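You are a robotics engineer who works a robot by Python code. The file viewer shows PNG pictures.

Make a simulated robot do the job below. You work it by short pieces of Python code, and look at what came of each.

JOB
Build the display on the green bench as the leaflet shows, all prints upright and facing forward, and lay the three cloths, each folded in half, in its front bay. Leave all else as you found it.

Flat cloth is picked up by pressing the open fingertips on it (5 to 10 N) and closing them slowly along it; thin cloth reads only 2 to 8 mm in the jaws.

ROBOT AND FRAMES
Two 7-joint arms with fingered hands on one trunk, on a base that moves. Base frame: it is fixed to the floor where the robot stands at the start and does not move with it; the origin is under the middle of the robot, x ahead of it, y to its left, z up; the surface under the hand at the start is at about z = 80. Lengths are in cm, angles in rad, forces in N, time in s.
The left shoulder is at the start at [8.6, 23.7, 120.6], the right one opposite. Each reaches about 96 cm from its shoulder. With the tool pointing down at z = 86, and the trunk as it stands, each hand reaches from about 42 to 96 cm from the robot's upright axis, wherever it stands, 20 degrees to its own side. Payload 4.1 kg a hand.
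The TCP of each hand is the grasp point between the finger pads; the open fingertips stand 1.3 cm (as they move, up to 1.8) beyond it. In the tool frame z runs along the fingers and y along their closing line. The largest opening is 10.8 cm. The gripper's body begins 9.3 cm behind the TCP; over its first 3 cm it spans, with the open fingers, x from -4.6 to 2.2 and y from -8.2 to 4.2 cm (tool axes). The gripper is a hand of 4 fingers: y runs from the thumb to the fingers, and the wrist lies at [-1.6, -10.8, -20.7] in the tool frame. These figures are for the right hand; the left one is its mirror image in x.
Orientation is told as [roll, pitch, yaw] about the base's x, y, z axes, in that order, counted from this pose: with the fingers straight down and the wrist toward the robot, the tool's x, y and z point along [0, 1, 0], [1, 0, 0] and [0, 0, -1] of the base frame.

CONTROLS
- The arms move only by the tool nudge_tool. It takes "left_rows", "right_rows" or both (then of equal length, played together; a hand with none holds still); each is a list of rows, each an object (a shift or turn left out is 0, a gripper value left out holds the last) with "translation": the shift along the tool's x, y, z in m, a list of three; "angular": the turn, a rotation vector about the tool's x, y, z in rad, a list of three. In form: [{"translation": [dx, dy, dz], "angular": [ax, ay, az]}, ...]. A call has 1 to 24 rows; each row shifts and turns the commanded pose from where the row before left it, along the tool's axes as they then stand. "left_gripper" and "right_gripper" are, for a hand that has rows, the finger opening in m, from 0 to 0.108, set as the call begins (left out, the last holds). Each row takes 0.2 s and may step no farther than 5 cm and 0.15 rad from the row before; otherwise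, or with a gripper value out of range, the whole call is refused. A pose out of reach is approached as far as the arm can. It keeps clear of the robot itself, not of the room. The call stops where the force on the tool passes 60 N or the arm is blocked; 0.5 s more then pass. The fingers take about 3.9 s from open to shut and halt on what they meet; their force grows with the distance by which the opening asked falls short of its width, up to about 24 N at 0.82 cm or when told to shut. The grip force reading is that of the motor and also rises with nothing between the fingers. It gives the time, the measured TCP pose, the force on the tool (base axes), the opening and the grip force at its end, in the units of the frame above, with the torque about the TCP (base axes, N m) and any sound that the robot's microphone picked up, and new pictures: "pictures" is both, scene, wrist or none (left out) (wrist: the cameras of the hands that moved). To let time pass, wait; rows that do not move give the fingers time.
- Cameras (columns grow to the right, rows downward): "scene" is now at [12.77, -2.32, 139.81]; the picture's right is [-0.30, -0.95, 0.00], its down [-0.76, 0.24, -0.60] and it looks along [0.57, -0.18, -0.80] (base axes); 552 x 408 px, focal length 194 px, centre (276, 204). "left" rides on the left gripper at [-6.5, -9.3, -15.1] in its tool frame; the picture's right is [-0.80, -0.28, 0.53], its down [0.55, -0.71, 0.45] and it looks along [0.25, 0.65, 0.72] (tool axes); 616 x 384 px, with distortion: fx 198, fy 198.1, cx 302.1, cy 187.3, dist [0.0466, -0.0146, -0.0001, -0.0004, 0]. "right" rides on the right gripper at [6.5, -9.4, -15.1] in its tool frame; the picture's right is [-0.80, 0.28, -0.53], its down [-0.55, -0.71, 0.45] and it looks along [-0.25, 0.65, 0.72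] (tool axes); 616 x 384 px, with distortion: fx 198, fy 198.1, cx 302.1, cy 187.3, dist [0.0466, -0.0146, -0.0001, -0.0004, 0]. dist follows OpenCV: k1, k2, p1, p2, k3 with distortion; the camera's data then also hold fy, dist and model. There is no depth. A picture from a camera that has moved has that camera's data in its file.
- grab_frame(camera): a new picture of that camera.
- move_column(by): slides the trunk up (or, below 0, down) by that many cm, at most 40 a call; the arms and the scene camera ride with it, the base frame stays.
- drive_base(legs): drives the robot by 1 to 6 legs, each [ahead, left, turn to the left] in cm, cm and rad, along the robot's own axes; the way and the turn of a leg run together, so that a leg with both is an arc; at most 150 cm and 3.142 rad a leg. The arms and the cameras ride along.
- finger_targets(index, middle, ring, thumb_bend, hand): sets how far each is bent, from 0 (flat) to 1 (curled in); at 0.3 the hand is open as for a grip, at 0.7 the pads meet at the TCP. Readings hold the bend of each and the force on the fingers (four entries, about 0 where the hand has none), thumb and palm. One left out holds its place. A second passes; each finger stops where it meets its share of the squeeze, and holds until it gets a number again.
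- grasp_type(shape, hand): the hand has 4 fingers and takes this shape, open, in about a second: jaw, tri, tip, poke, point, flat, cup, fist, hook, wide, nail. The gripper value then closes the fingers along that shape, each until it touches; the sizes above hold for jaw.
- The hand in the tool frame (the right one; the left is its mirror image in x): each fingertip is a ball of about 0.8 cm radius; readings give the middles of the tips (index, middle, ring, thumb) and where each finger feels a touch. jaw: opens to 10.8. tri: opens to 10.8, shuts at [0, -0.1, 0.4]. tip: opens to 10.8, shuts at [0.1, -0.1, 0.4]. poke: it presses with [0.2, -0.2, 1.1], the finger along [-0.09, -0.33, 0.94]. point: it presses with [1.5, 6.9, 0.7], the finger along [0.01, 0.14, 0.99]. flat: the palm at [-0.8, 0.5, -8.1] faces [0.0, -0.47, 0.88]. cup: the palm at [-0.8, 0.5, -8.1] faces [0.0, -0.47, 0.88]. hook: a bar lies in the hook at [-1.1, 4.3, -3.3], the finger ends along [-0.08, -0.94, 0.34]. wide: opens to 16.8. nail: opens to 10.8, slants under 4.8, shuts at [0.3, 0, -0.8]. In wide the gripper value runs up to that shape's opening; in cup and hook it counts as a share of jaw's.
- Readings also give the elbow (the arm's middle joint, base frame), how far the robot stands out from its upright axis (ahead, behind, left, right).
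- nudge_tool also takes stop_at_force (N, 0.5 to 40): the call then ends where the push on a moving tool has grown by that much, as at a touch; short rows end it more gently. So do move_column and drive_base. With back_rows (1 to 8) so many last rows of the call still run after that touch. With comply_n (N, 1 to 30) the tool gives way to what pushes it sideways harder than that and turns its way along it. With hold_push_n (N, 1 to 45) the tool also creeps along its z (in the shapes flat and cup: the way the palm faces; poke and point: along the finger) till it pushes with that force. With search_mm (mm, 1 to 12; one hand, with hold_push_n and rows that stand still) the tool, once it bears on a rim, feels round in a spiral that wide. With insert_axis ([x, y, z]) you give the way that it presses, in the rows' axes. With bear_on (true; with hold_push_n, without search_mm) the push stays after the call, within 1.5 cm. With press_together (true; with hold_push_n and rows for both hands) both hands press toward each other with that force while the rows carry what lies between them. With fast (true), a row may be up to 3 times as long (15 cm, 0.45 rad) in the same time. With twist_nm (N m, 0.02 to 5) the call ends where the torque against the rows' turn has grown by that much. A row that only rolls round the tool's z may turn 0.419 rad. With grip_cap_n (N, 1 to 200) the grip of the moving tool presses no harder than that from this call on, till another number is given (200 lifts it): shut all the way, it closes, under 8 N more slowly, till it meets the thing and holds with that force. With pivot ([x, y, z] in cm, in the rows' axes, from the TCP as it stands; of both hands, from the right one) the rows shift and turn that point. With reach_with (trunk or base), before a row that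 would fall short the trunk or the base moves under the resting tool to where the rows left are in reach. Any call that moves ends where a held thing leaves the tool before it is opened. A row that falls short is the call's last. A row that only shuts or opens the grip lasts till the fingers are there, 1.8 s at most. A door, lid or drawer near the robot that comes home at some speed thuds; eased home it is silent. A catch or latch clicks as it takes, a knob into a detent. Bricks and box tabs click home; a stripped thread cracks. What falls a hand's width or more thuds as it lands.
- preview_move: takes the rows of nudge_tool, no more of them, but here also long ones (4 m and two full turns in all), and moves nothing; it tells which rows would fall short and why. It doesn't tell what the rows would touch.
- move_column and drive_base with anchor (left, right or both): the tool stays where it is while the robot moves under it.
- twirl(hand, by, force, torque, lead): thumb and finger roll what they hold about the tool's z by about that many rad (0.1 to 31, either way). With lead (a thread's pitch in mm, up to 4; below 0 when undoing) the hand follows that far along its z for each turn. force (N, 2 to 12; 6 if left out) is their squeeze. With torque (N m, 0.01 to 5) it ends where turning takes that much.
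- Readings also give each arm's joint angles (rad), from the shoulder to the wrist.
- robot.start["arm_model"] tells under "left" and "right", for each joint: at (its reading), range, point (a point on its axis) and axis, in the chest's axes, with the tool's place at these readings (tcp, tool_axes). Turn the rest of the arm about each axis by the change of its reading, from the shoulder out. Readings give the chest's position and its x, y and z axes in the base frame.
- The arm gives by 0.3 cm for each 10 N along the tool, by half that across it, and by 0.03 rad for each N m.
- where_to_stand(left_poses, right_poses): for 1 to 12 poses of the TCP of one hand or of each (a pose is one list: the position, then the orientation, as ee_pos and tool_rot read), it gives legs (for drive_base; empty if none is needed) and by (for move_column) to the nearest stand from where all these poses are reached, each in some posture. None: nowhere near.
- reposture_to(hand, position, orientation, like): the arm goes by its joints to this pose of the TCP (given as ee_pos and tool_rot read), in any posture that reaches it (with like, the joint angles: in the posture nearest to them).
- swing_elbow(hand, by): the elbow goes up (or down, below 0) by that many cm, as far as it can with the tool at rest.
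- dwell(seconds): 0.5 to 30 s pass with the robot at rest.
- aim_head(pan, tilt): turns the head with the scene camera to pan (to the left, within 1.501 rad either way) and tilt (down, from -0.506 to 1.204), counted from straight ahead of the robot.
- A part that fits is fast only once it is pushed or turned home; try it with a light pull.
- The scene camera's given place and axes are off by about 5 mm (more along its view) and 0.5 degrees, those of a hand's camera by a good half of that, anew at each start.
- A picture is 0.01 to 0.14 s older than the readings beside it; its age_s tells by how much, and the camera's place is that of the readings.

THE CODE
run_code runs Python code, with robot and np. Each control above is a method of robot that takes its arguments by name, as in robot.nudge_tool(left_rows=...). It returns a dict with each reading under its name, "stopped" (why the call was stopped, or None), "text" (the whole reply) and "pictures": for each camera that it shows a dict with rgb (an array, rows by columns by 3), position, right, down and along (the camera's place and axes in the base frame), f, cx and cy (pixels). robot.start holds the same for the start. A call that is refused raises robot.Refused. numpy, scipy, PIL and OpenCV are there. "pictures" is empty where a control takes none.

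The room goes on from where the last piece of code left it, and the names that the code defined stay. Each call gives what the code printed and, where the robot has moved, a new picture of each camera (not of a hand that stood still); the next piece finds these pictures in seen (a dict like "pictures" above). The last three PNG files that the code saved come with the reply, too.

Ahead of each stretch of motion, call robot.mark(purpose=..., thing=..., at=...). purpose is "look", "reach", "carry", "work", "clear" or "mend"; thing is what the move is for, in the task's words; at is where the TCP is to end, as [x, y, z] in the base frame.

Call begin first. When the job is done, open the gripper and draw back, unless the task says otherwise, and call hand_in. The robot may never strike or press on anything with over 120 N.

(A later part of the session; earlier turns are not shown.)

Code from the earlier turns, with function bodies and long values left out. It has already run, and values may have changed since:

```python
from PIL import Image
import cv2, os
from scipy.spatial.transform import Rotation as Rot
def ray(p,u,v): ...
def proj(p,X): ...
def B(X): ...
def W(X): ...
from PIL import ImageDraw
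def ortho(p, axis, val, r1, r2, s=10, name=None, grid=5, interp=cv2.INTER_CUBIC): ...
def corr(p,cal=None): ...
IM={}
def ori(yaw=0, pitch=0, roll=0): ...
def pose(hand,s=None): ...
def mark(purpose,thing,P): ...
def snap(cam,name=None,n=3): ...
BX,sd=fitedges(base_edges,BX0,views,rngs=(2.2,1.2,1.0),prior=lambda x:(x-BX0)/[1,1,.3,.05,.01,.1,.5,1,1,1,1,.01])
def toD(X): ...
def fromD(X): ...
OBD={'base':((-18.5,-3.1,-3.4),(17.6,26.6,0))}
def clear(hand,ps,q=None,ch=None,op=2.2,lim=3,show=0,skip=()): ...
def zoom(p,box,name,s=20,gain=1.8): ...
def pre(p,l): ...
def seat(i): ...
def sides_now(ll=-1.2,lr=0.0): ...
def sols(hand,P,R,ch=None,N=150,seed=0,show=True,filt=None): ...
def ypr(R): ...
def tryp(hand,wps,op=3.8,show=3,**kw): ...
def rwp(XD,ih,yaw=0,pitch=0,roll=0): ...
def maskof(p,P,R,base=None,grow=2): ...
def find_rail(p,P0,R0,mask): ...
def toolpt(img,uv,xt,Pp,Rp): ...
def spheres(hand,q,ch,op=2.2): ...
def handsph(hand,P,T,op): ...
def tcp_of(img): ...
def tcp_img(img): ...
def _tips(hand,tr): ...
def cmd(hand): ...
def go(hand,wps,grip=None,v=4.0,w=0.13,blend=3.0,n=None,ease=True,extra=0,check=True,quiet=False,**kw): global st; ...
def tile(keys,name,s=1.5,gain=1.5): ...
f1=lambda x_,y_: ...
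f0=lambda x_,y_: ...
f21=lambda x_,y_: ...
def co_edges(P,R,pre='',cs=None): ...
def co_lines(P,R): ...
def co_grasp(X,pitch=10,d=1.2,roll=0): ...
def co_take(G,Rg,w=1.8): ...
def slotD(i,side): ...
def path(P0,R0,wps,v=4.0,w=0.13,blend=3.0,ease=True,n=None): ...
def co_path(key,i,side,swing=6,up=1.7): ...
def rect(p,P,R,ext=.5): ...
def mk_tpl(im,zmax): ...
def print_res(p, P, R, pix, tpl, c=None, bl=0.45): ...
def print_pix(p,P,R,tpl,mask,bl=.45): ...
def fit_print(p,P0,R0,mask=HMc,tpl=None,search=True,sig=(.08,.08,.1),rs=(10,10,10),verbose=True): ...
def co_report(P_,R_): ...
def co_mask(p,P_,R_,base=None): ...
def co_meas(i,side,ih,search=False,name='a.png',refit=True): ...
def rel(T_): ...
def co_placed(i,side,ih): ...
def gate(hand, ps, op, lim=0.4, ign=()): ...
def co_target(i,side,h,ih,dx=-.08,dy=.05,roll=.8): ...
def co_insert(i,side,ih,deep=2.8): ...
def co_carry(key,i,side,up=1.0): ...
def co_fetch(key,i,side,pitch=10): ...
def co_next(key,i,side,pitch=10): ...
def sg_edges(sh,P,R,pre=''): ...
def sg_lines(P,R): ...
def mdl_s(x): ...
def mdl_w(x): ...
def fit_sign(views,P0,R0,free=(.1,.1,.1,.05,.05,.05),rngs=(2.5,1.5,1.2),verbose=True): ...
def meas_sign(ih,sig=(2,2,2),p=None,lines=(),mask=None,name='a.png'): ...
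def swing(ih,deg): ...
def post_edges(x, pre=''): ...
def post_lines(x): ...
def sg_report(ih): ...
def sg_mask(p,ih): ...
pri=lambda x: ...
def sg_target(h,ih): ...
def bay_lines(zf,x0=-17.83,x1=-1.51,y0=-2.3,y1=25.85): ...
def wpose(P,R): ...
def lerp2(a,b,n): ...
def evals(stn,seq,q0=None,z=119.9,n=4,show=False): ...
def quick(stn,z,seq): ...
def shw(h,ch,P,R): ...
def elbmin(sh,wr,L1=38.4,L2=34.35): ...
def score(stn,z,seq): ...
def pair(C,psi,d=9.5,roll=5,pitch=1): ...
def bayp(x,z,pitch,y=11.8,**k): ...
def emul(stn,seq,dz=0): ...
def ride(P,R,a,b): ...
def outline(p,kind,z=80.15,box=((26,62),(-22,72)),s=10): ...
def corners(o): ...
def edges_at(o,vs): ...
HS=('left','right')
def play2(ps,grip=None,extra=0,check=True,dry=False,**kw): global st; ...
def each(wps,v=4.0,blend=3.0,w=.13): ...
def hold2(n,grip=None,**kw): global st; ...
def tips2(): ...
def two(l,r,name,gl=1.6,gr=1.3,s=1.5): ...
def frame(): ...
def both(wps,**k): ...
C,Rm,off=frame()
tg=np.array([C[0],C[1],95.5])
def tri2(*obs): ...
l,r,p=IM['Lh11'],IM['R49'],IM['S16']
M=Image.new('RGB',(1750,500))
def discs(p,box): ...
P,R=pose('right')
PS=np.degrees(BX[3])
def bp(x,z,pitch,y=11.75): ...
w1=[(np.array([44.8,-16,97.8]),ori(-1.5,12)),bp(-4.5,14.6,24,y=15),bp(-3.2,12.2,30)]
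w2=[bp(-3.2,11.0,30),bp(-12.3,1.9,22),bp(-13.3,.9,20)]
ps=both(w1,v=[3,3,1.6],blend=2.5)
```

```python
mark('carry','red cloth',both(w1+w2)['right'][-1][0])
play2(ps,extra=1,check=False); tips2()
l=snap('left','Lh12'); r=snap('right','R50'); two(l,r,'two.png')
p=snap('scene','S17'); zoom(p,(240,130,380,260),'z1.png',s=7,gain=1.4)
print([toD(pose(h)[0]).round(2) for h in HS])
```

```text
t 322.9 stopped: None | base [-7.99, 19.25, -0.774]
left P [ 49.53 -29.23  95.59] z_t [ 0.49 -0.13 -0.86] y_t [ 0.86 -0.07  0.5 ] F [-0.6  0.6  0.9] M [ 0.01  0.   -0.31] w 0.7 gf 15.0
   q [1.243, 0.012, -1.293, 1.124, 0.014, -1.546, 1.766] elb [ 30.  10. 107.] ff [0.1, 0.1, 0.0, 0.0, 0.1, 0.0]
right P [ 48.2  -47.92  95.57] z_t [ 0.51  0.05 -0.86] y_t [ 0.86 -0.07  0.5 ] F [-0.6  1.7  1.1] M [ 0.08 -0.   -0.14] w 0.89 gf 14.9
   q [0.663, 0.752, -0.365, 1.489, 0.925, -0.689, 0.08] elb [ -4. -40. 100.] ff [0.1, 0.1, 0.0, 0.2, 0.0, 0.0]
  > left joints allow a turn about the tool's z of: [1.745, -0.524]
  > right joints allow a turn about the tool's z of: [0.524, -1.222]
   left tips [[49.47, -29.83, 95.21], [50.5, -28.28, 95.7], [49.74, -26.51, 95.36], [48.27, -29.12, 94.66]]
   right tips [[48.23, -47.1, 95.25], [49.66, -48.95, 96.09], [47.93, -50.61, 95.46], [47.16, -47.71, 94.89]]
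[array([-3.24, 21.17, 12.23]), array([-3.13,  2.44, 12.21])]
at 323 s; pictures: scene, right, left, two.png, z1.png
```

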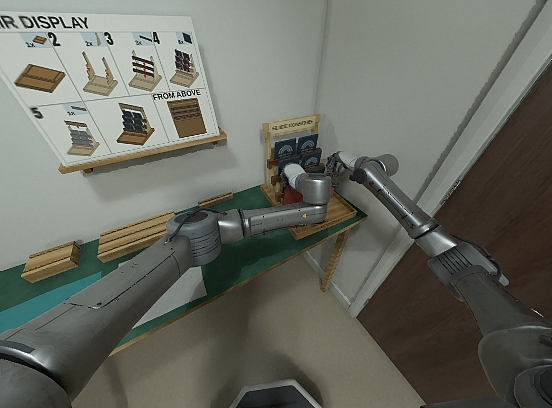

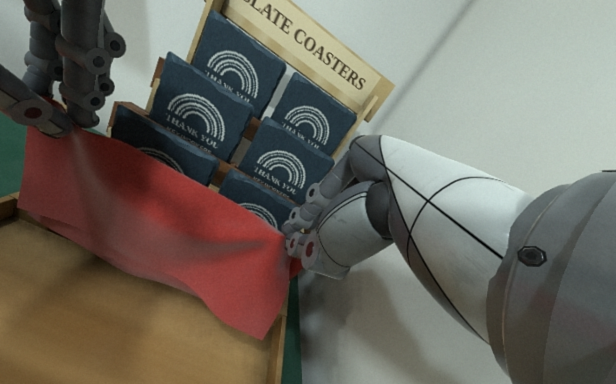

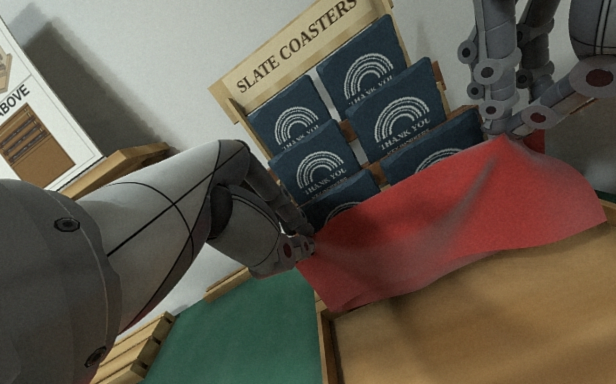

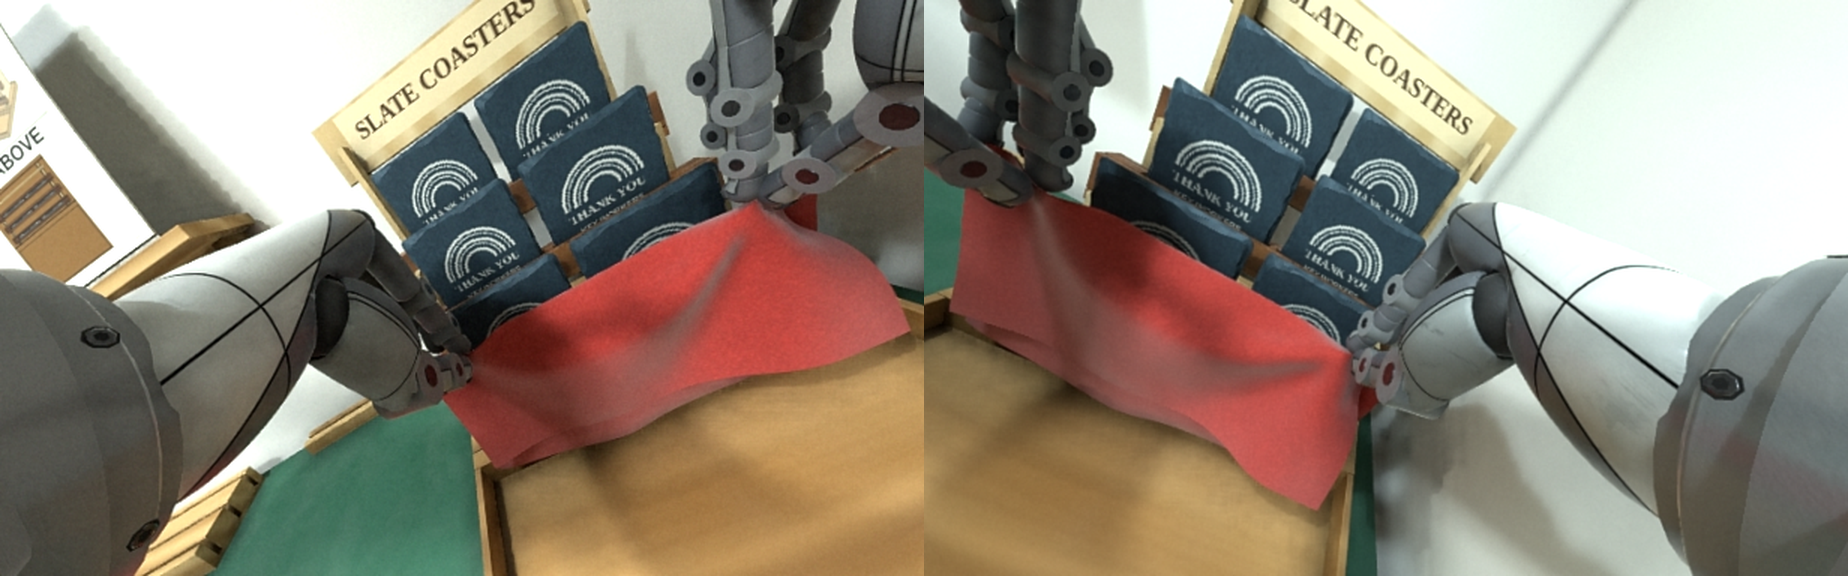

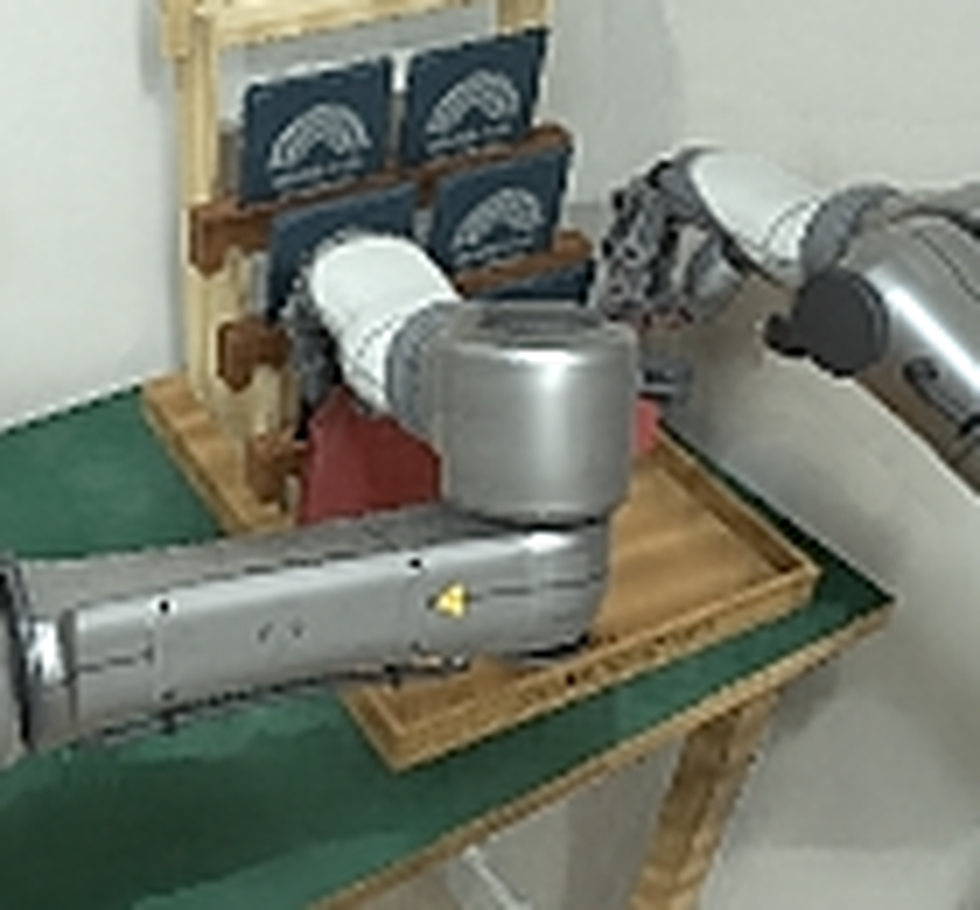

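```python
def orthoD(p,axis,val,r1,r2,s=20,gain=1.5,grid=5):
    # display-frame ortho; axis 'z': r1=x (up), r2=y (left); axis 'x': r1=z, r2=y
    p=corr(p); a=np.arange(r1[1],r1[0],-1/s)-.5/s; b=np.arange(r2[1],r2[0],-1/s)-.5/s
    Bb,Aa=np.meshgrid(b,a); C=np.full_like(Aa,val)
    P=fromD(np.stack([Aa,Bb,C],-1) if axis=='z' else np.stack([C,Bb,Aa],-1))
    uv=proj(p,W(P)).astype(np.float32)
    im=cv2.remap(np.asarray(p['rgb'],np.float32),uv[...,0],uv[...,1],cv2.INTER_CUBIC)
    d_=(W(P)-p['position']); cs=(d_@p['along'])/np.linalg.norm(d_,axis=-1); im[cs<.45]=0
    im=Image.fromarray(np.clip(im*gain,0,255).astype(np.uint8)); d=ImageDraw.Draw(im,'RGBA')
    for g in np.arange(np.ceil(r1[0]/grid)*grid,r1[1],grid):
        y=(r1[1]-g)*s; d.line([(0,y),(im.width,y)],fill=(255,255,0,70)); d.text((2,y),f'{g:g}',fill=(255,255,0,255))
    for g in np.arange(np.ceil(r2[0]/grid)*grid,r2[1],grid):
        x=(r2[1]-g)*s; d.line([(x,0),(x,im.height)],fill=(255,255,0,70)); d.text((x+2,2),f'{g:g}',fill=(255,255,0,255))
    return im
def side(ims,name):
    M=Image.new('RGB',(sum(i.width for i in ims),max(i.height for i in ims))); x=0
    for i in ims: M.paste(i,(x,0)); x+=i.width
    M.save(name)
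l,r=IM['Lh12'],IM['R50']
side([orthoD(l,'x',-3.6,(-6,15),(-4,28),s=28,gain=2.1),orthoD(r,'x',-3.6,(-6,15),(-4,28),s=28,gain=1.7)],'o.png')
for nm,a,b in (('near R',(607,221),(261.5,340)),('near L',(331,312),(19,207))):
    X,e=tri2((l,a),(r,b)); print(nm,toD(X).round(2),e)
```

```text
near R [-5.95 -0.16  1.22] [0.11, 0.11]
near L [-2.68 24.57  0.4 ] [0.08, 0.08]
at 323 s; pictures: o.png
```

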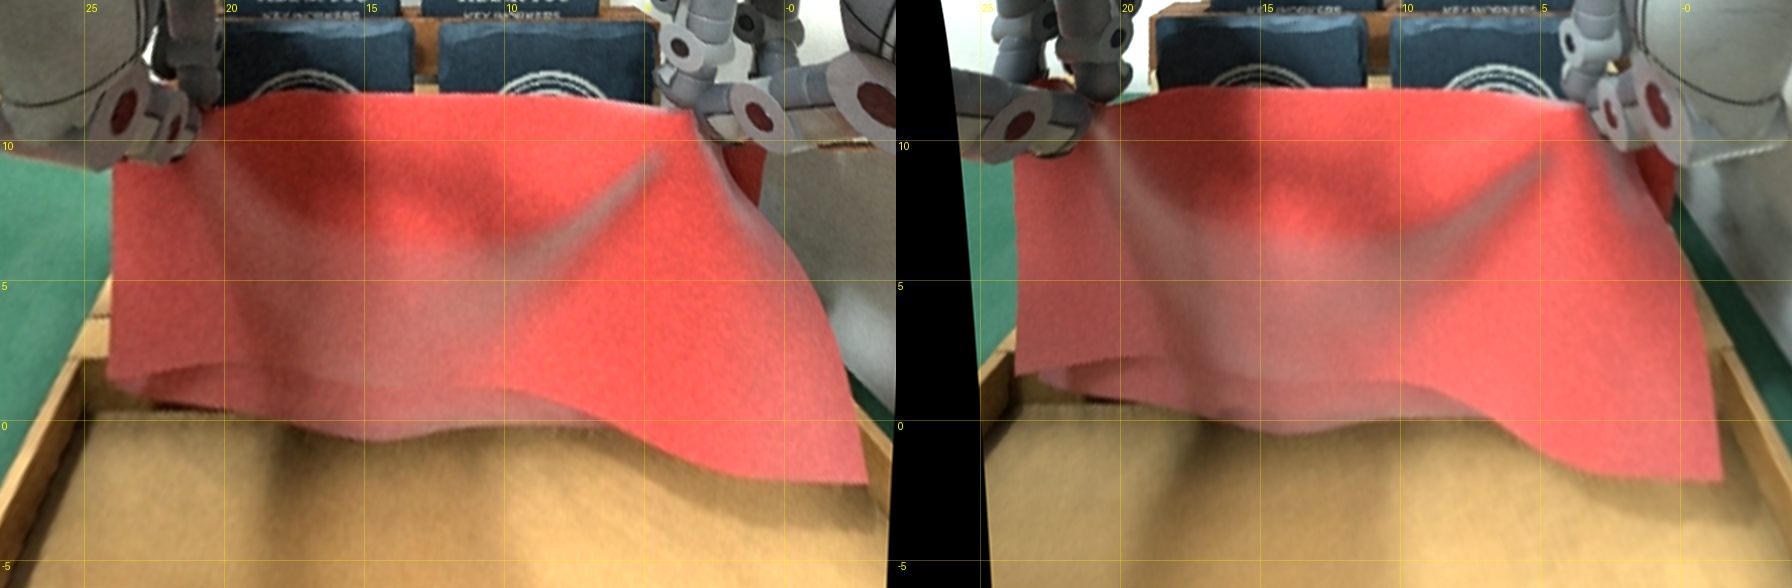

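```python
w2=[bp(-4.0,8.8,29,y=11.55),bp(-9.6,5.9,25,y=11.5)]
ps=both(w2,v=1.4,blend=1.2)
for h in HS: clear(h,ps[h],op=2.0,lim=2)
play2(ps,extra=1)
def look2(nl,nr,z=-2.1,name='o.png'):
    l=snap('left',nl); r=snap('right',nr)
    side([orthoD(l,'z',z,(-20,2),(-4,28),s=28,gain=2.1),orthoD(r,'z',z,(-20,2),(-4,28),s=28,gain=1.7)],name); return l,r
l,r=look2('Lh13','R51'); two(l,r,'two.png',gl=1.9,gr=1.6)
```

```text
rows 10 ikerr 0.0 [(('dip', 'c0L'), (1.7, 1)), (('mid', 'c0L'), (2.0, 2))]
rows 10 ikerr 0.0 [(('dip', 'c0R'), (1.6, 1)), (('mid', 'c0R'), (1.9, 2))]
rows 11 max step 1.2 cm 0.01 rad every row is in reach
t 326.0 stopped: None | base [-7.99, 19.25, -0.774]
left P [ 43.15 -28.99  89.3 ] z_t [ 0.42 -0.12 -0.9 ] y_t [ 0.9  -0.07  0.43] F [-0.7  2.   0.7] M [-0.2  -0.18 -0.51] w 0.7 gf 15.0
   q [1.203, -0.019, -1.415, 1.199, 0.105, -1.621, 1.895] elb [ 29.  10. 105.] ff [0.0, 0.1, 0.1, 0.0, 0.0, 0.0]
right P [ 41.82 -47.71  89.23] z_t [ 0.43  0.06 -0.9 ] y_t [ 0.9  -0.07  0.42] F [-0.8  0.9  0.9] M [ 0.19  0.02 -0.01] w 0.78 gf 14.8
   q [0.501, 0.801, -0.354, 1.604, 0.915, -0.705, 0.105] elb [-10. -41.  98.] ff [0.0, 0.0, 0.0, 0.1, 0.0, 0.1]
  > left joints allow a turn about the tool's z of: [2.094, -0.524]
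  > right joints allow a turn about the tool's z of: [0.524, -1.745]
at 326 s; pictures: scene, right, left, o.png, two.png
```

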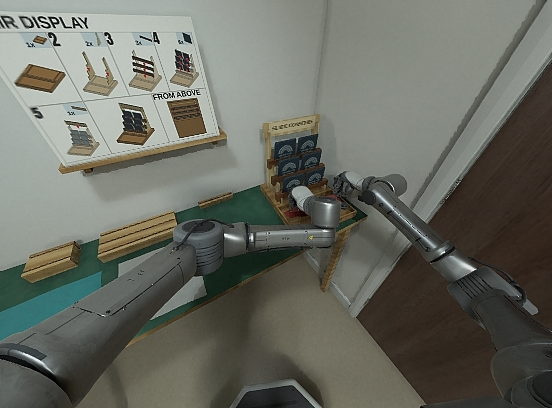

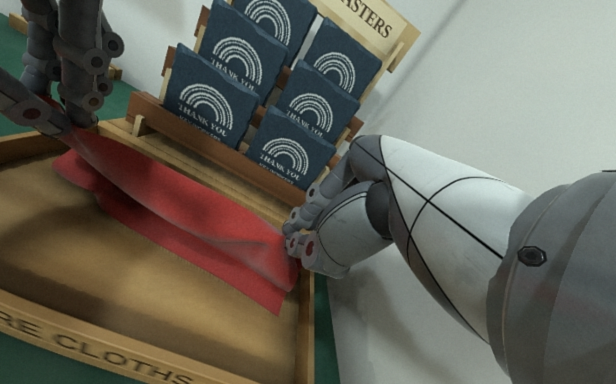

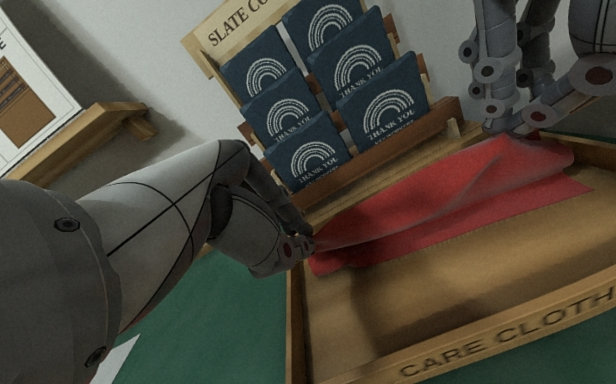

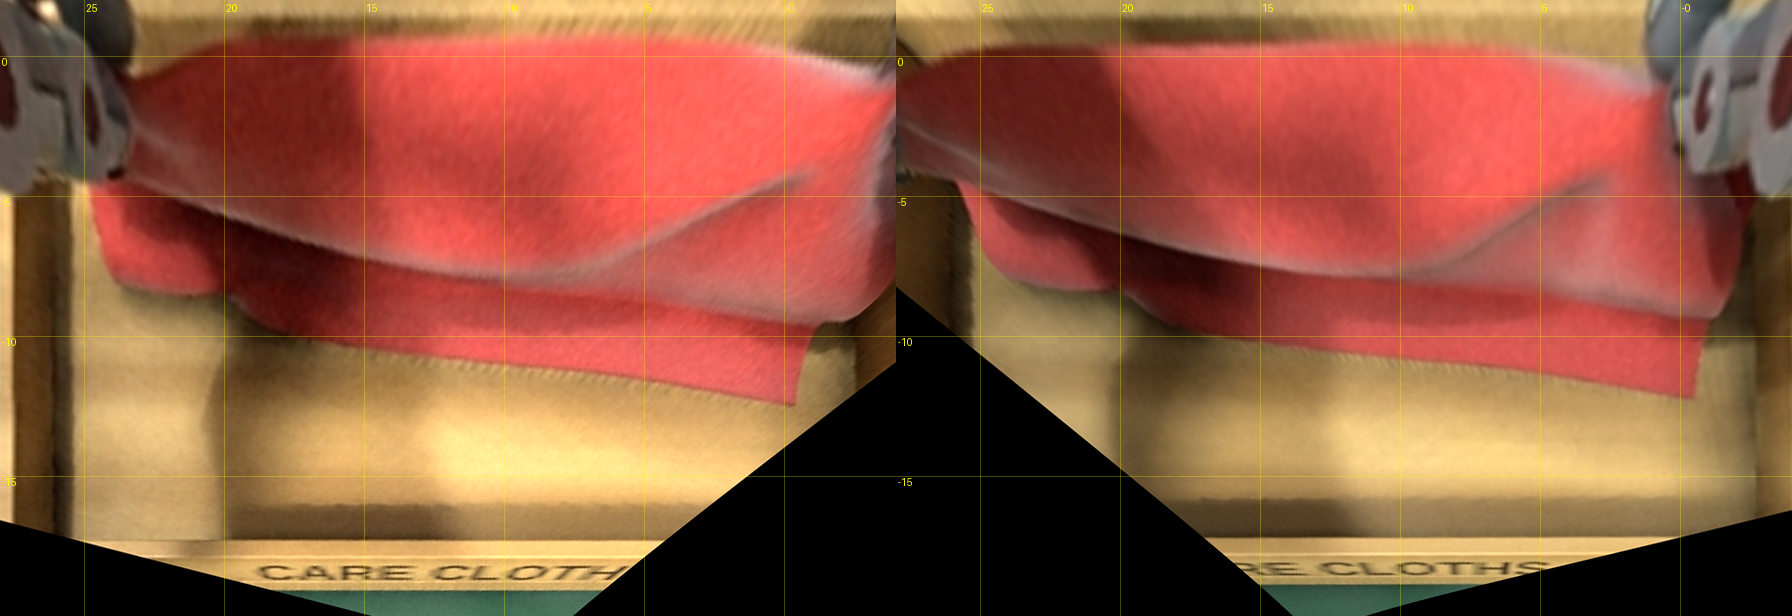

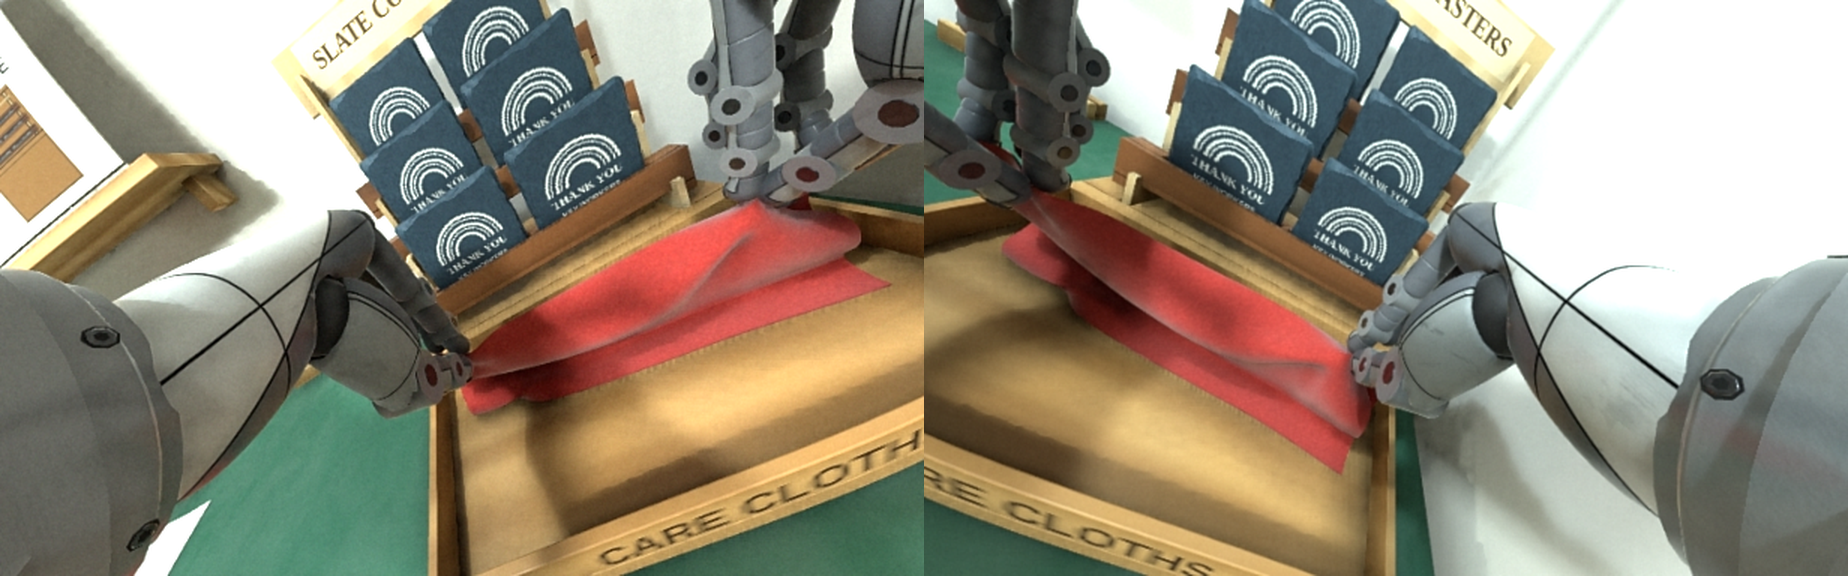

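```python
w3=[bp(-11.0,12.6,22,y=11.5),bp(-17,14.3,18,y=11.5),bp(-22.8,13.6,15,y=11.5),bp(-22.8,11.8,15,y=11.5)]
w4=[bp(-16.5,10.2,15,y=11.5),bp(-4.5,.8,25,y=11.5)]
ps=both(w3+w4,v=2,blend=1.5)
for h in HS: clear(h,ps[h],op=2.0,lim=5,show=7)
ps=both(w3,v=[2.2,2.2,2,1.2],blend=1.5)
mark('mend','red cloth',ps['right'][-1][0])
play2(ps,extra=1)
l=snap('left','Lh14'); r=snap('right','R52'); two(l,r,'two.png',gl=1.9,gr=1.6)
p=snap('scene','S18'); zoom(p,(250,150,390,280),'z1.png',s=7,gain=1.4)
```

```text
6 [ 37.1 -28.5  97.3] [ 1.27 -0.02 -1.26  1.42  0.22 -1.85  1.81] elb [ 30.   8. 108.] err 0.0
13 [ 34.1 -28.3  94.1] [ 1.29 -0.01 -1.35  1.46  0.35 -1.85  1.95] elb [ 30.   8. 108.] err 0.0
20 [ 45.1 -29.2  86.6] [ 1.25 -0.01 -1.52  1.11  0.24 -1.5   1.97] elb [ 30.   9. 107.] err 0.0
23 [ 48.2 -29.4  84.2] [ 1.24 -0.04 -1.57  0.95  0.21 -1.38  1.99] elb [ 29.   8. 106.] err 0.0
rows 24 ikerr 0.0 [(('tip', 'back'), (0.9, 23)), (('dip', 'sLa'), (1.2, 23)), (('ttip', 'floor'), (1.3, 23)), (('mid', 'sLa'), (1.4, 23)), (('pip', 'rail1'), (1.5, 23)), (('tip', 'wL'), (1.7, 23)), (('mid', 'rail1'), (1.7, 23)), (('dip', 'back'), (1.7, 23)), (('dip', 'rail1'), (1.8, 23)), (('pip', 'sLa'), (2.1, 23))]
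6 [ 35.8 -47.3  97.2] [ 0.49  0.97 -0.29  1.83  1.   -0.94  0.24] elb [-14. -44. 103.] err 0.0
13 [ 32.8 -47.1  94.1] [ 0.42  1.   -0.29  1.87  1.01 -0.95  0.25] elb [-16. -44. 102.] err 0.0
20 [ 43.8 -47.9  86.5] [ 0.57  0.75 -0.41  1.47  0.94 -0.69  0.04] elb [ -7. -40.  98.] err 0.0
23 [ 46.9 -48.2  84.1] [ 0.62  0.69 -0.44  1.32  0.98 -0.59 -0.06] elb [ -4. -39.  98.] err 0.0
rows 24 ikerr 0.0 [(('tip', 'back'), (0.8, 23)), (('dip', 'sRa'), (1.1, 23)), (('ttip', 'floor'), (1.2, 23)), (('tip', 'wR'), (1.2, 23)), (('mid', 'sRa'), (1.2, 23)), (('pip', 'rail1'), (1.4, 23)), (('mid', 'rail1'), (1.6, 23)), (('dip', 'rail1'), (1.7, 23)), (('dip', 'back'), (1.7, 23)), (('pip', 'sRa'), (1.8, 23))]
rows 14 max step 2.1 cm 0.02 rad every row is in reach
t 329.3 stopped: None | base [-7.99, 19.25, -0.774]
left P [ 29.96 -27.99  95.18] z_t [ 0.25 -0.1  -0.96] y_t [ 0.96 -0.07  0.26] F [-0.7  0.9 -0.4] M [ 0.01 -0.24 -0.08] w 0.7 gf 14.9
   q [1.391, -0.017, -1.431, 1.574, 0.499, -1.927, 2.103] elb [ 30.   7. 112.] ff [0.0, 0.1, 0.0, 0.0, 0.1, 0.0]
right P [ 28.54 -46.7   95.15] z_t [ 0.26  0.07 -0.96] y_t [ 0.96 -0.08  0.26] F [-1.3  0.3  1.3] M [ 0.23 -0.1  -0.03] w 0.81 gf 15.1
   q [0.302, 1.079, -0.202, 1.998, 1.035, -0.956, 0.288] elb [-20. -44. 103.] ff [0.0, 0.0, 0.1, 0.0, 0.1, 0.1]
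  > left joints allow a turn about the tool's z of: [1.92, -0.698]
  > right joints allow a turn about the tool's z of: [0.524, -3.316]
at 330 s; pictures: scene, right, left, two.png, z1.png
```

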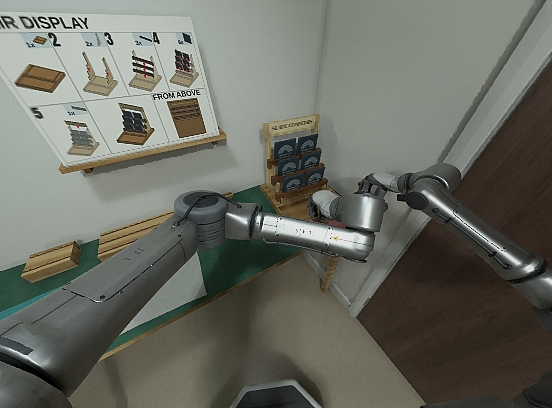

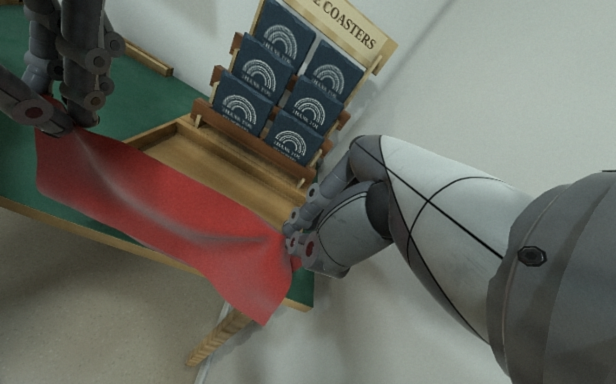

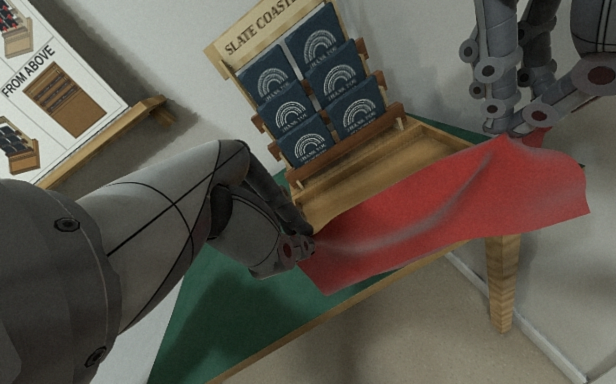

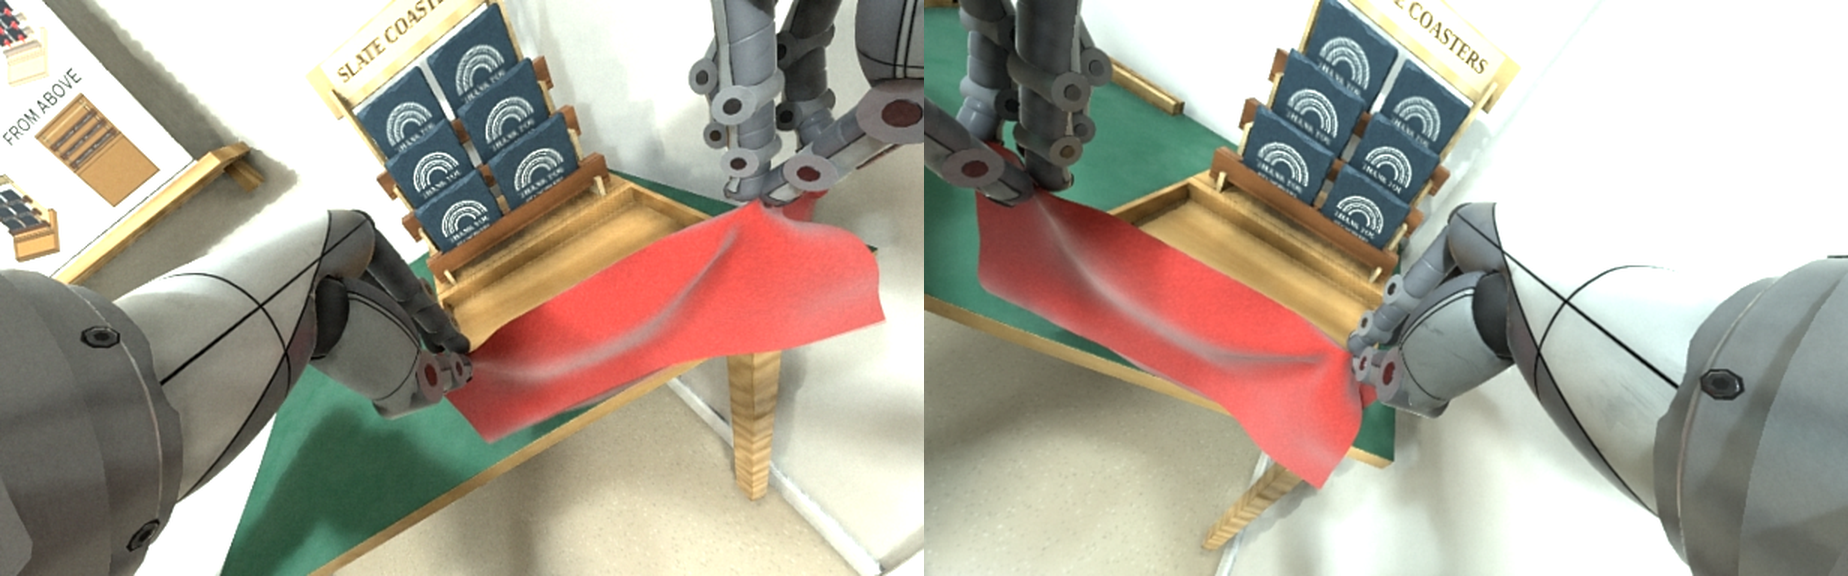

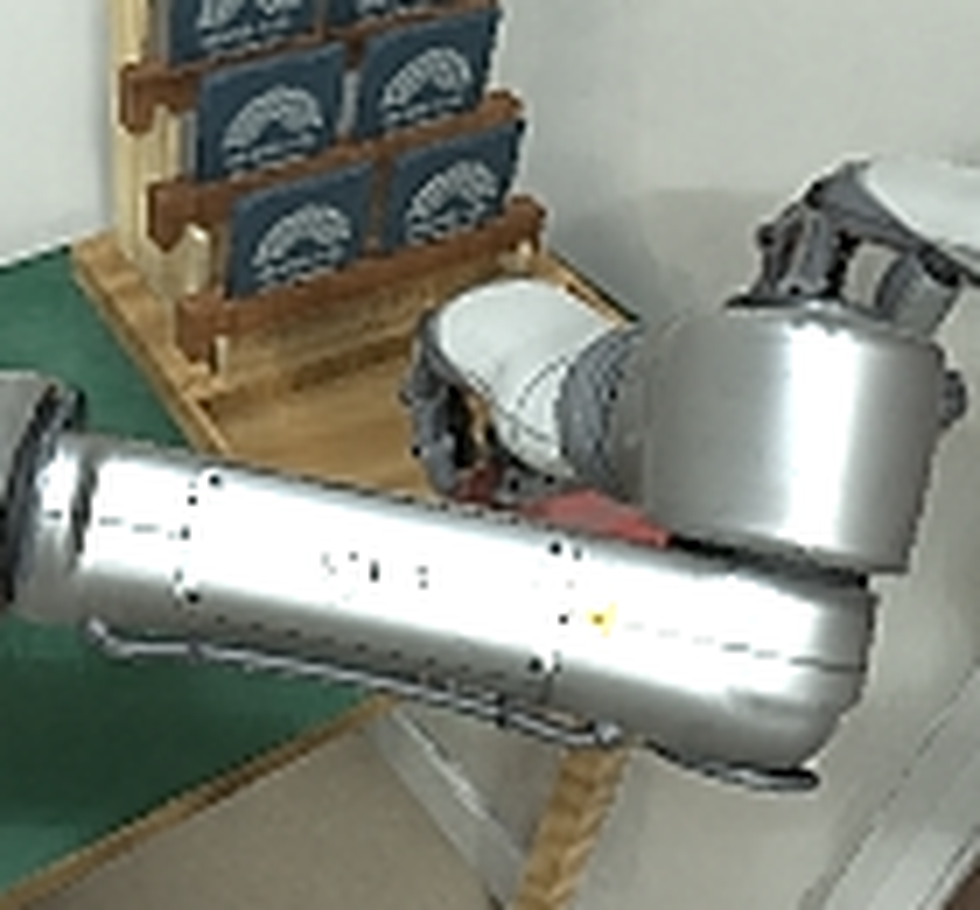

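```python
w4=[bp(-20.5,10.3,15,y=11.5),bp(-15.5,8.8,16,y=11.5),bp(-4.8,.9,25,y=11.5)]
ps=both(w4,v=1.4,blend=1.5)
for h in HS: clear(h,ps[h],op=2.0,lim=1.5)
mark('carry','red cloth',ps['right'][-1][0])
play2(ps,extra=1)
l,r=look2('Lh15','R53'); two(l,r,'two.png',gl=1.9,gr=1.6)
```

```text
rows 18 ikerr 0.0 [(('tip', 'back'), (1.2, 17)), (('ttip', 'floor'), (1.4, 17))]
rows 18 ikerr 0.0 [(('tip', 'back'), (1.1, 17)), (('tip', 'wR'), (1.3, 17)), (('ttip', 'floor'), (1.3, 17)), (('dip', 'sRa'), (1.4, 17))]
rows 19 max step 1.3 cm 0.02 rad every row is in reach
t 334.8 stopped: None | base [-7.99, 19.25, -0.774]
left P [ 47.93 -29.37  84.24] z_t [ 0.41 -0.12 -0.9 ] y_t [ 0.91 -0.07  0.42] F [-1.8  0.6 -1.1] M [-0.06 -0.38 -0.11] w 0.7 gf 14.8
   q [1.333, -0.019, -1.726, 1.018, 0.367, -1.386, 2.105] elb [ 30.   8. 109.] ff [0.0, 0.1, 0.0, 0.0, 0.0, 0.1]
right P [ 46.48 -48.06  84.22] z_t [ 0.42  0.06 -0.91] y_t [ 0.91 -0.07  0.42] F [-1.1  0.2  0.6] M [ 0.11 -0.07  0.07] w 0.81 gf 14.8
   q [0.599, 0.7, -0.431, 1.358, 0.963, -0.602, -0.035] elb [ -5. -39.  98.] ff [0.0, 0.1, 0.0, 0.0, 0.1, 0.0]
  > left joints allow a turn about the tool's z of: [2.269, -0.349]
  > right joints allow a turn about the tool's z of: [0.524, -1.047]
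at 335 s; pictures: scene, right, left, o.png, two.png
```

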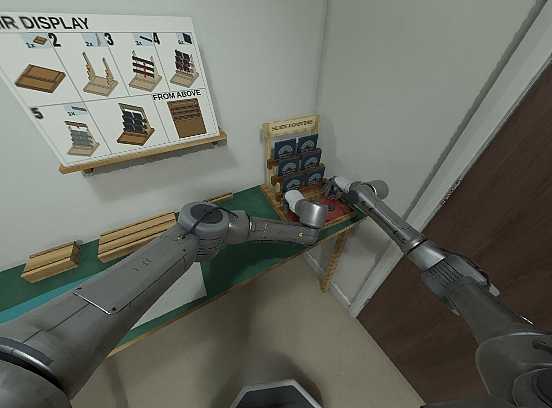

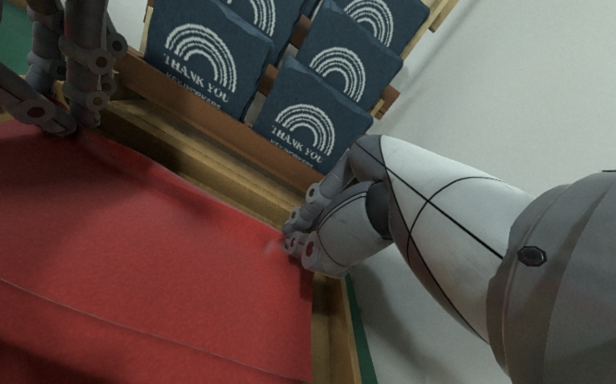

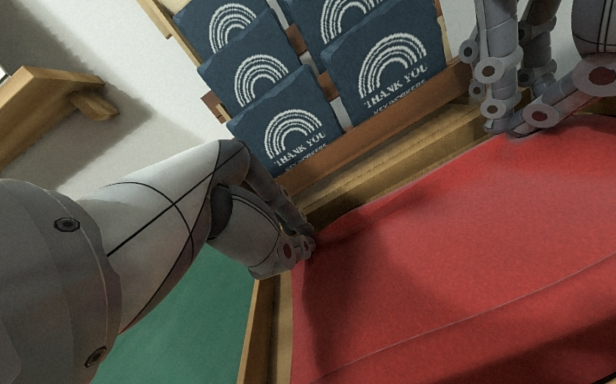

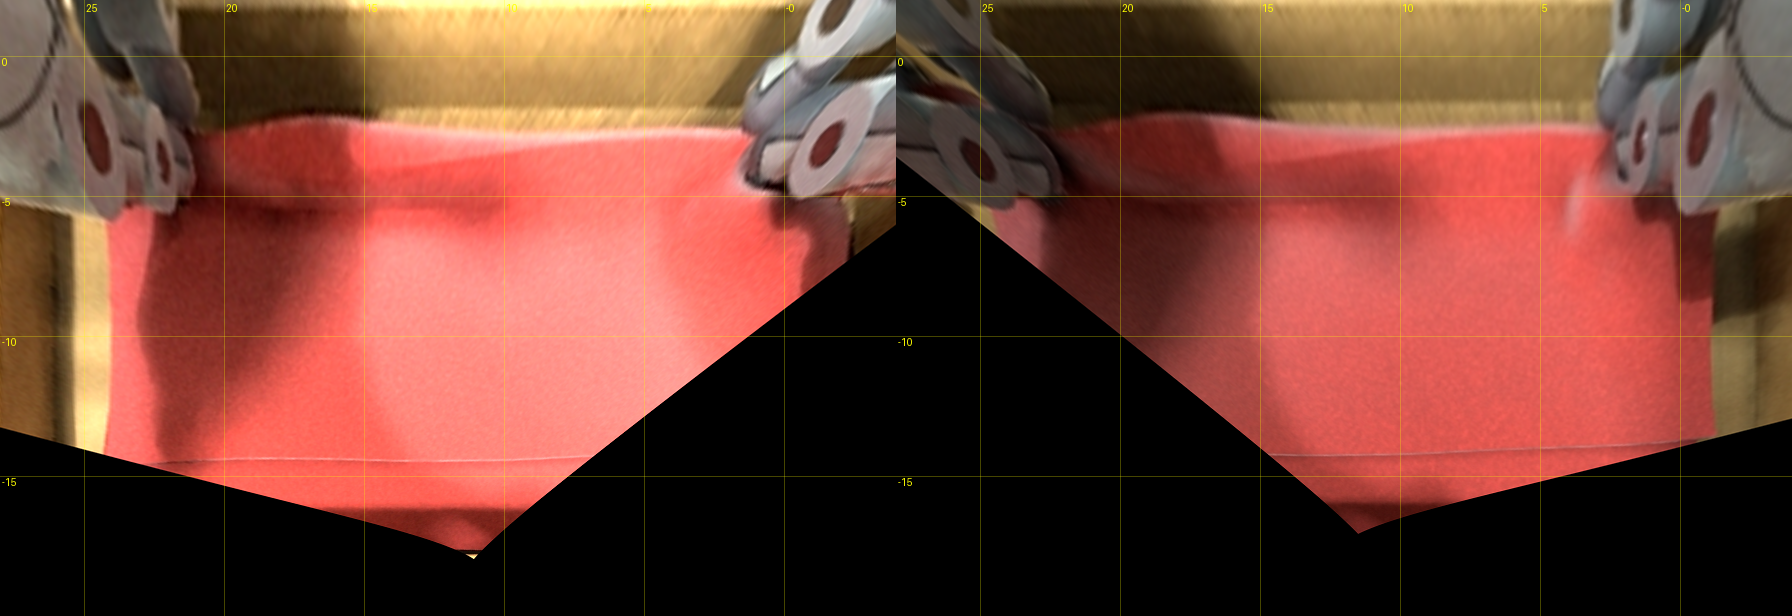

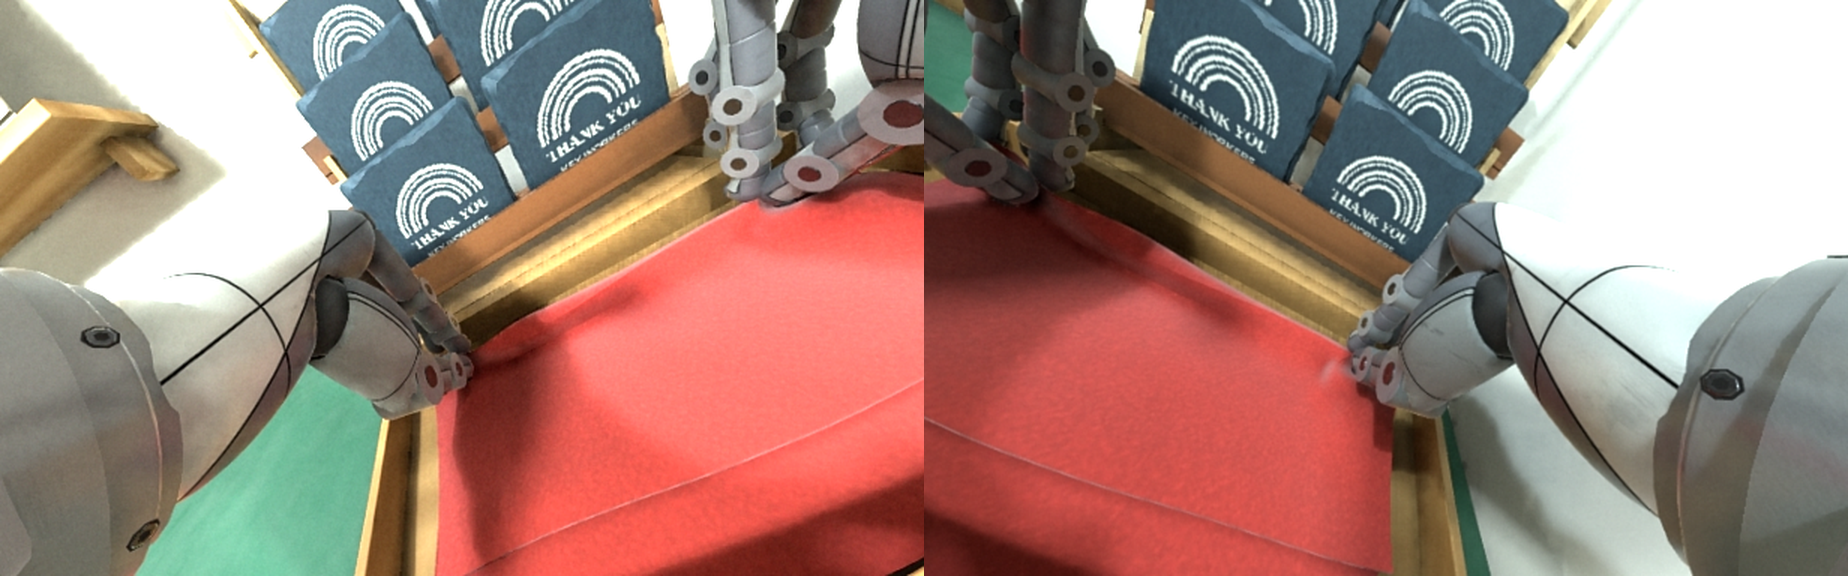

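```python
w5=[bp(-4.9,1.8,24,y=11.6),bp(-12.6,9.4,14,y=11.6),bp(-16.1,9.7,10,y=11.6)]
ps=both(w5,v=1.4,blend=1.2)
for h in HS: clear(h,ps[h],op=2.0,lim=1.5,show=6)
mark('mend','red cloth',ps['right'][-1][0])
play2(ps,extra=1)
l=snap('left','Lh16'); r=snap('right','R54'); two(l,r,'two.png',gl=1.9,gr=1.6)
side([orthoD(l,'x',-17.5,(-6,13),(-4,28),s=28,gain=2.1),orthoD(r,'x',-17.5,(-6,13),(-4,28),s=28,gain=1.7)],'o.png')
p=snap('scene','S19'); zoom(p,(250,150,390,280),'z1.png',s=7,gain=1.4)
```

```text
5 [ 43.5 -28.9  89.4] [ 1.39  0.05 -1.6   1.25  0.47 -1.53  2.05] elb [ 32.   9. 112.] err 0.0
11 [ 37.1 -28.4  93.1] [ 1.42  0.07 -1.47  1.44  0.6  -1.68  2.05] elb [ 32.   9. 113.] err 0.0
12 [ 36.6 -28.4  93.1] [ 1.42  0.07 -1.46  1.45  0.6  -1.69  2.05] elb [ 32.   9. 113.] err 0.0
rows 13 ikerr 0.0 []
5 [ 42.2 -47.7  89.4] [ 0.58  0.81 -0.4   1.55  0.95 -0.82  0.12] elb [ -8. -41. 100.] err 0.0
11 [ 35.7 -47.2  93. ] [ 0.54  0.95 -0.37  1.75  1.02 -1.02  0.23] elb [-12. -44. 103.] err 0.0
12 [ 35.3 -47.2  93. ] [ 0.54  0.96 -0.36  1.76  1.02 -1.03  0.23] elb [-12. -44. 103.] err 0.0
rows 13 ikerr 0.0 [(('tip', 'back'), (1.5, 0))]
rows 14 max step 1.4 cm 0.03 rad every row is in reach
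t 338.1 stopped: None | base [-7.99, 19.25, -0.774]
left P [ 36.71 -28.43  93.04] z_t [ 0.17 -0.1  -0.98] y_t [ 0.98 -0.08  0.17] F [-0.4  0.5  0.6] M [-0.02 -0.08 -0.13] w 0.67 gf 15.2
   q [1.424, 0.07, -1.463, 1.463, 0.606, -1.702, 2.056] elb [ 32.   9. 113.] ff [0.0, 0.0, 0.0, 0.0, 0.1, 0.0]
right P [ 35.29 -47.16  93.01] z_t [ 0.18  0.08 -0.98] y_t [ 0.98 -0.07  0.17] F [0.2 0.8 0.9] M [0.15 0.22 0.01] w 0.81 gf 14.9
   q [0.532, 0.97, -0.36, 1.775, 1.028, -1.037, 0.243] elb [-12. -44. 103.] ff [0.0, 0.1, 0.1, 0.0, 0.0, 0.0]
  > left joints allow a turn about the tool's z of: [1.745, -0.698]
  > right joints allow a turn about the tool's z of: [0.524, -2.967]
at 338 s; pictures: scene, right, left, two.png, o.png, z1.png
```

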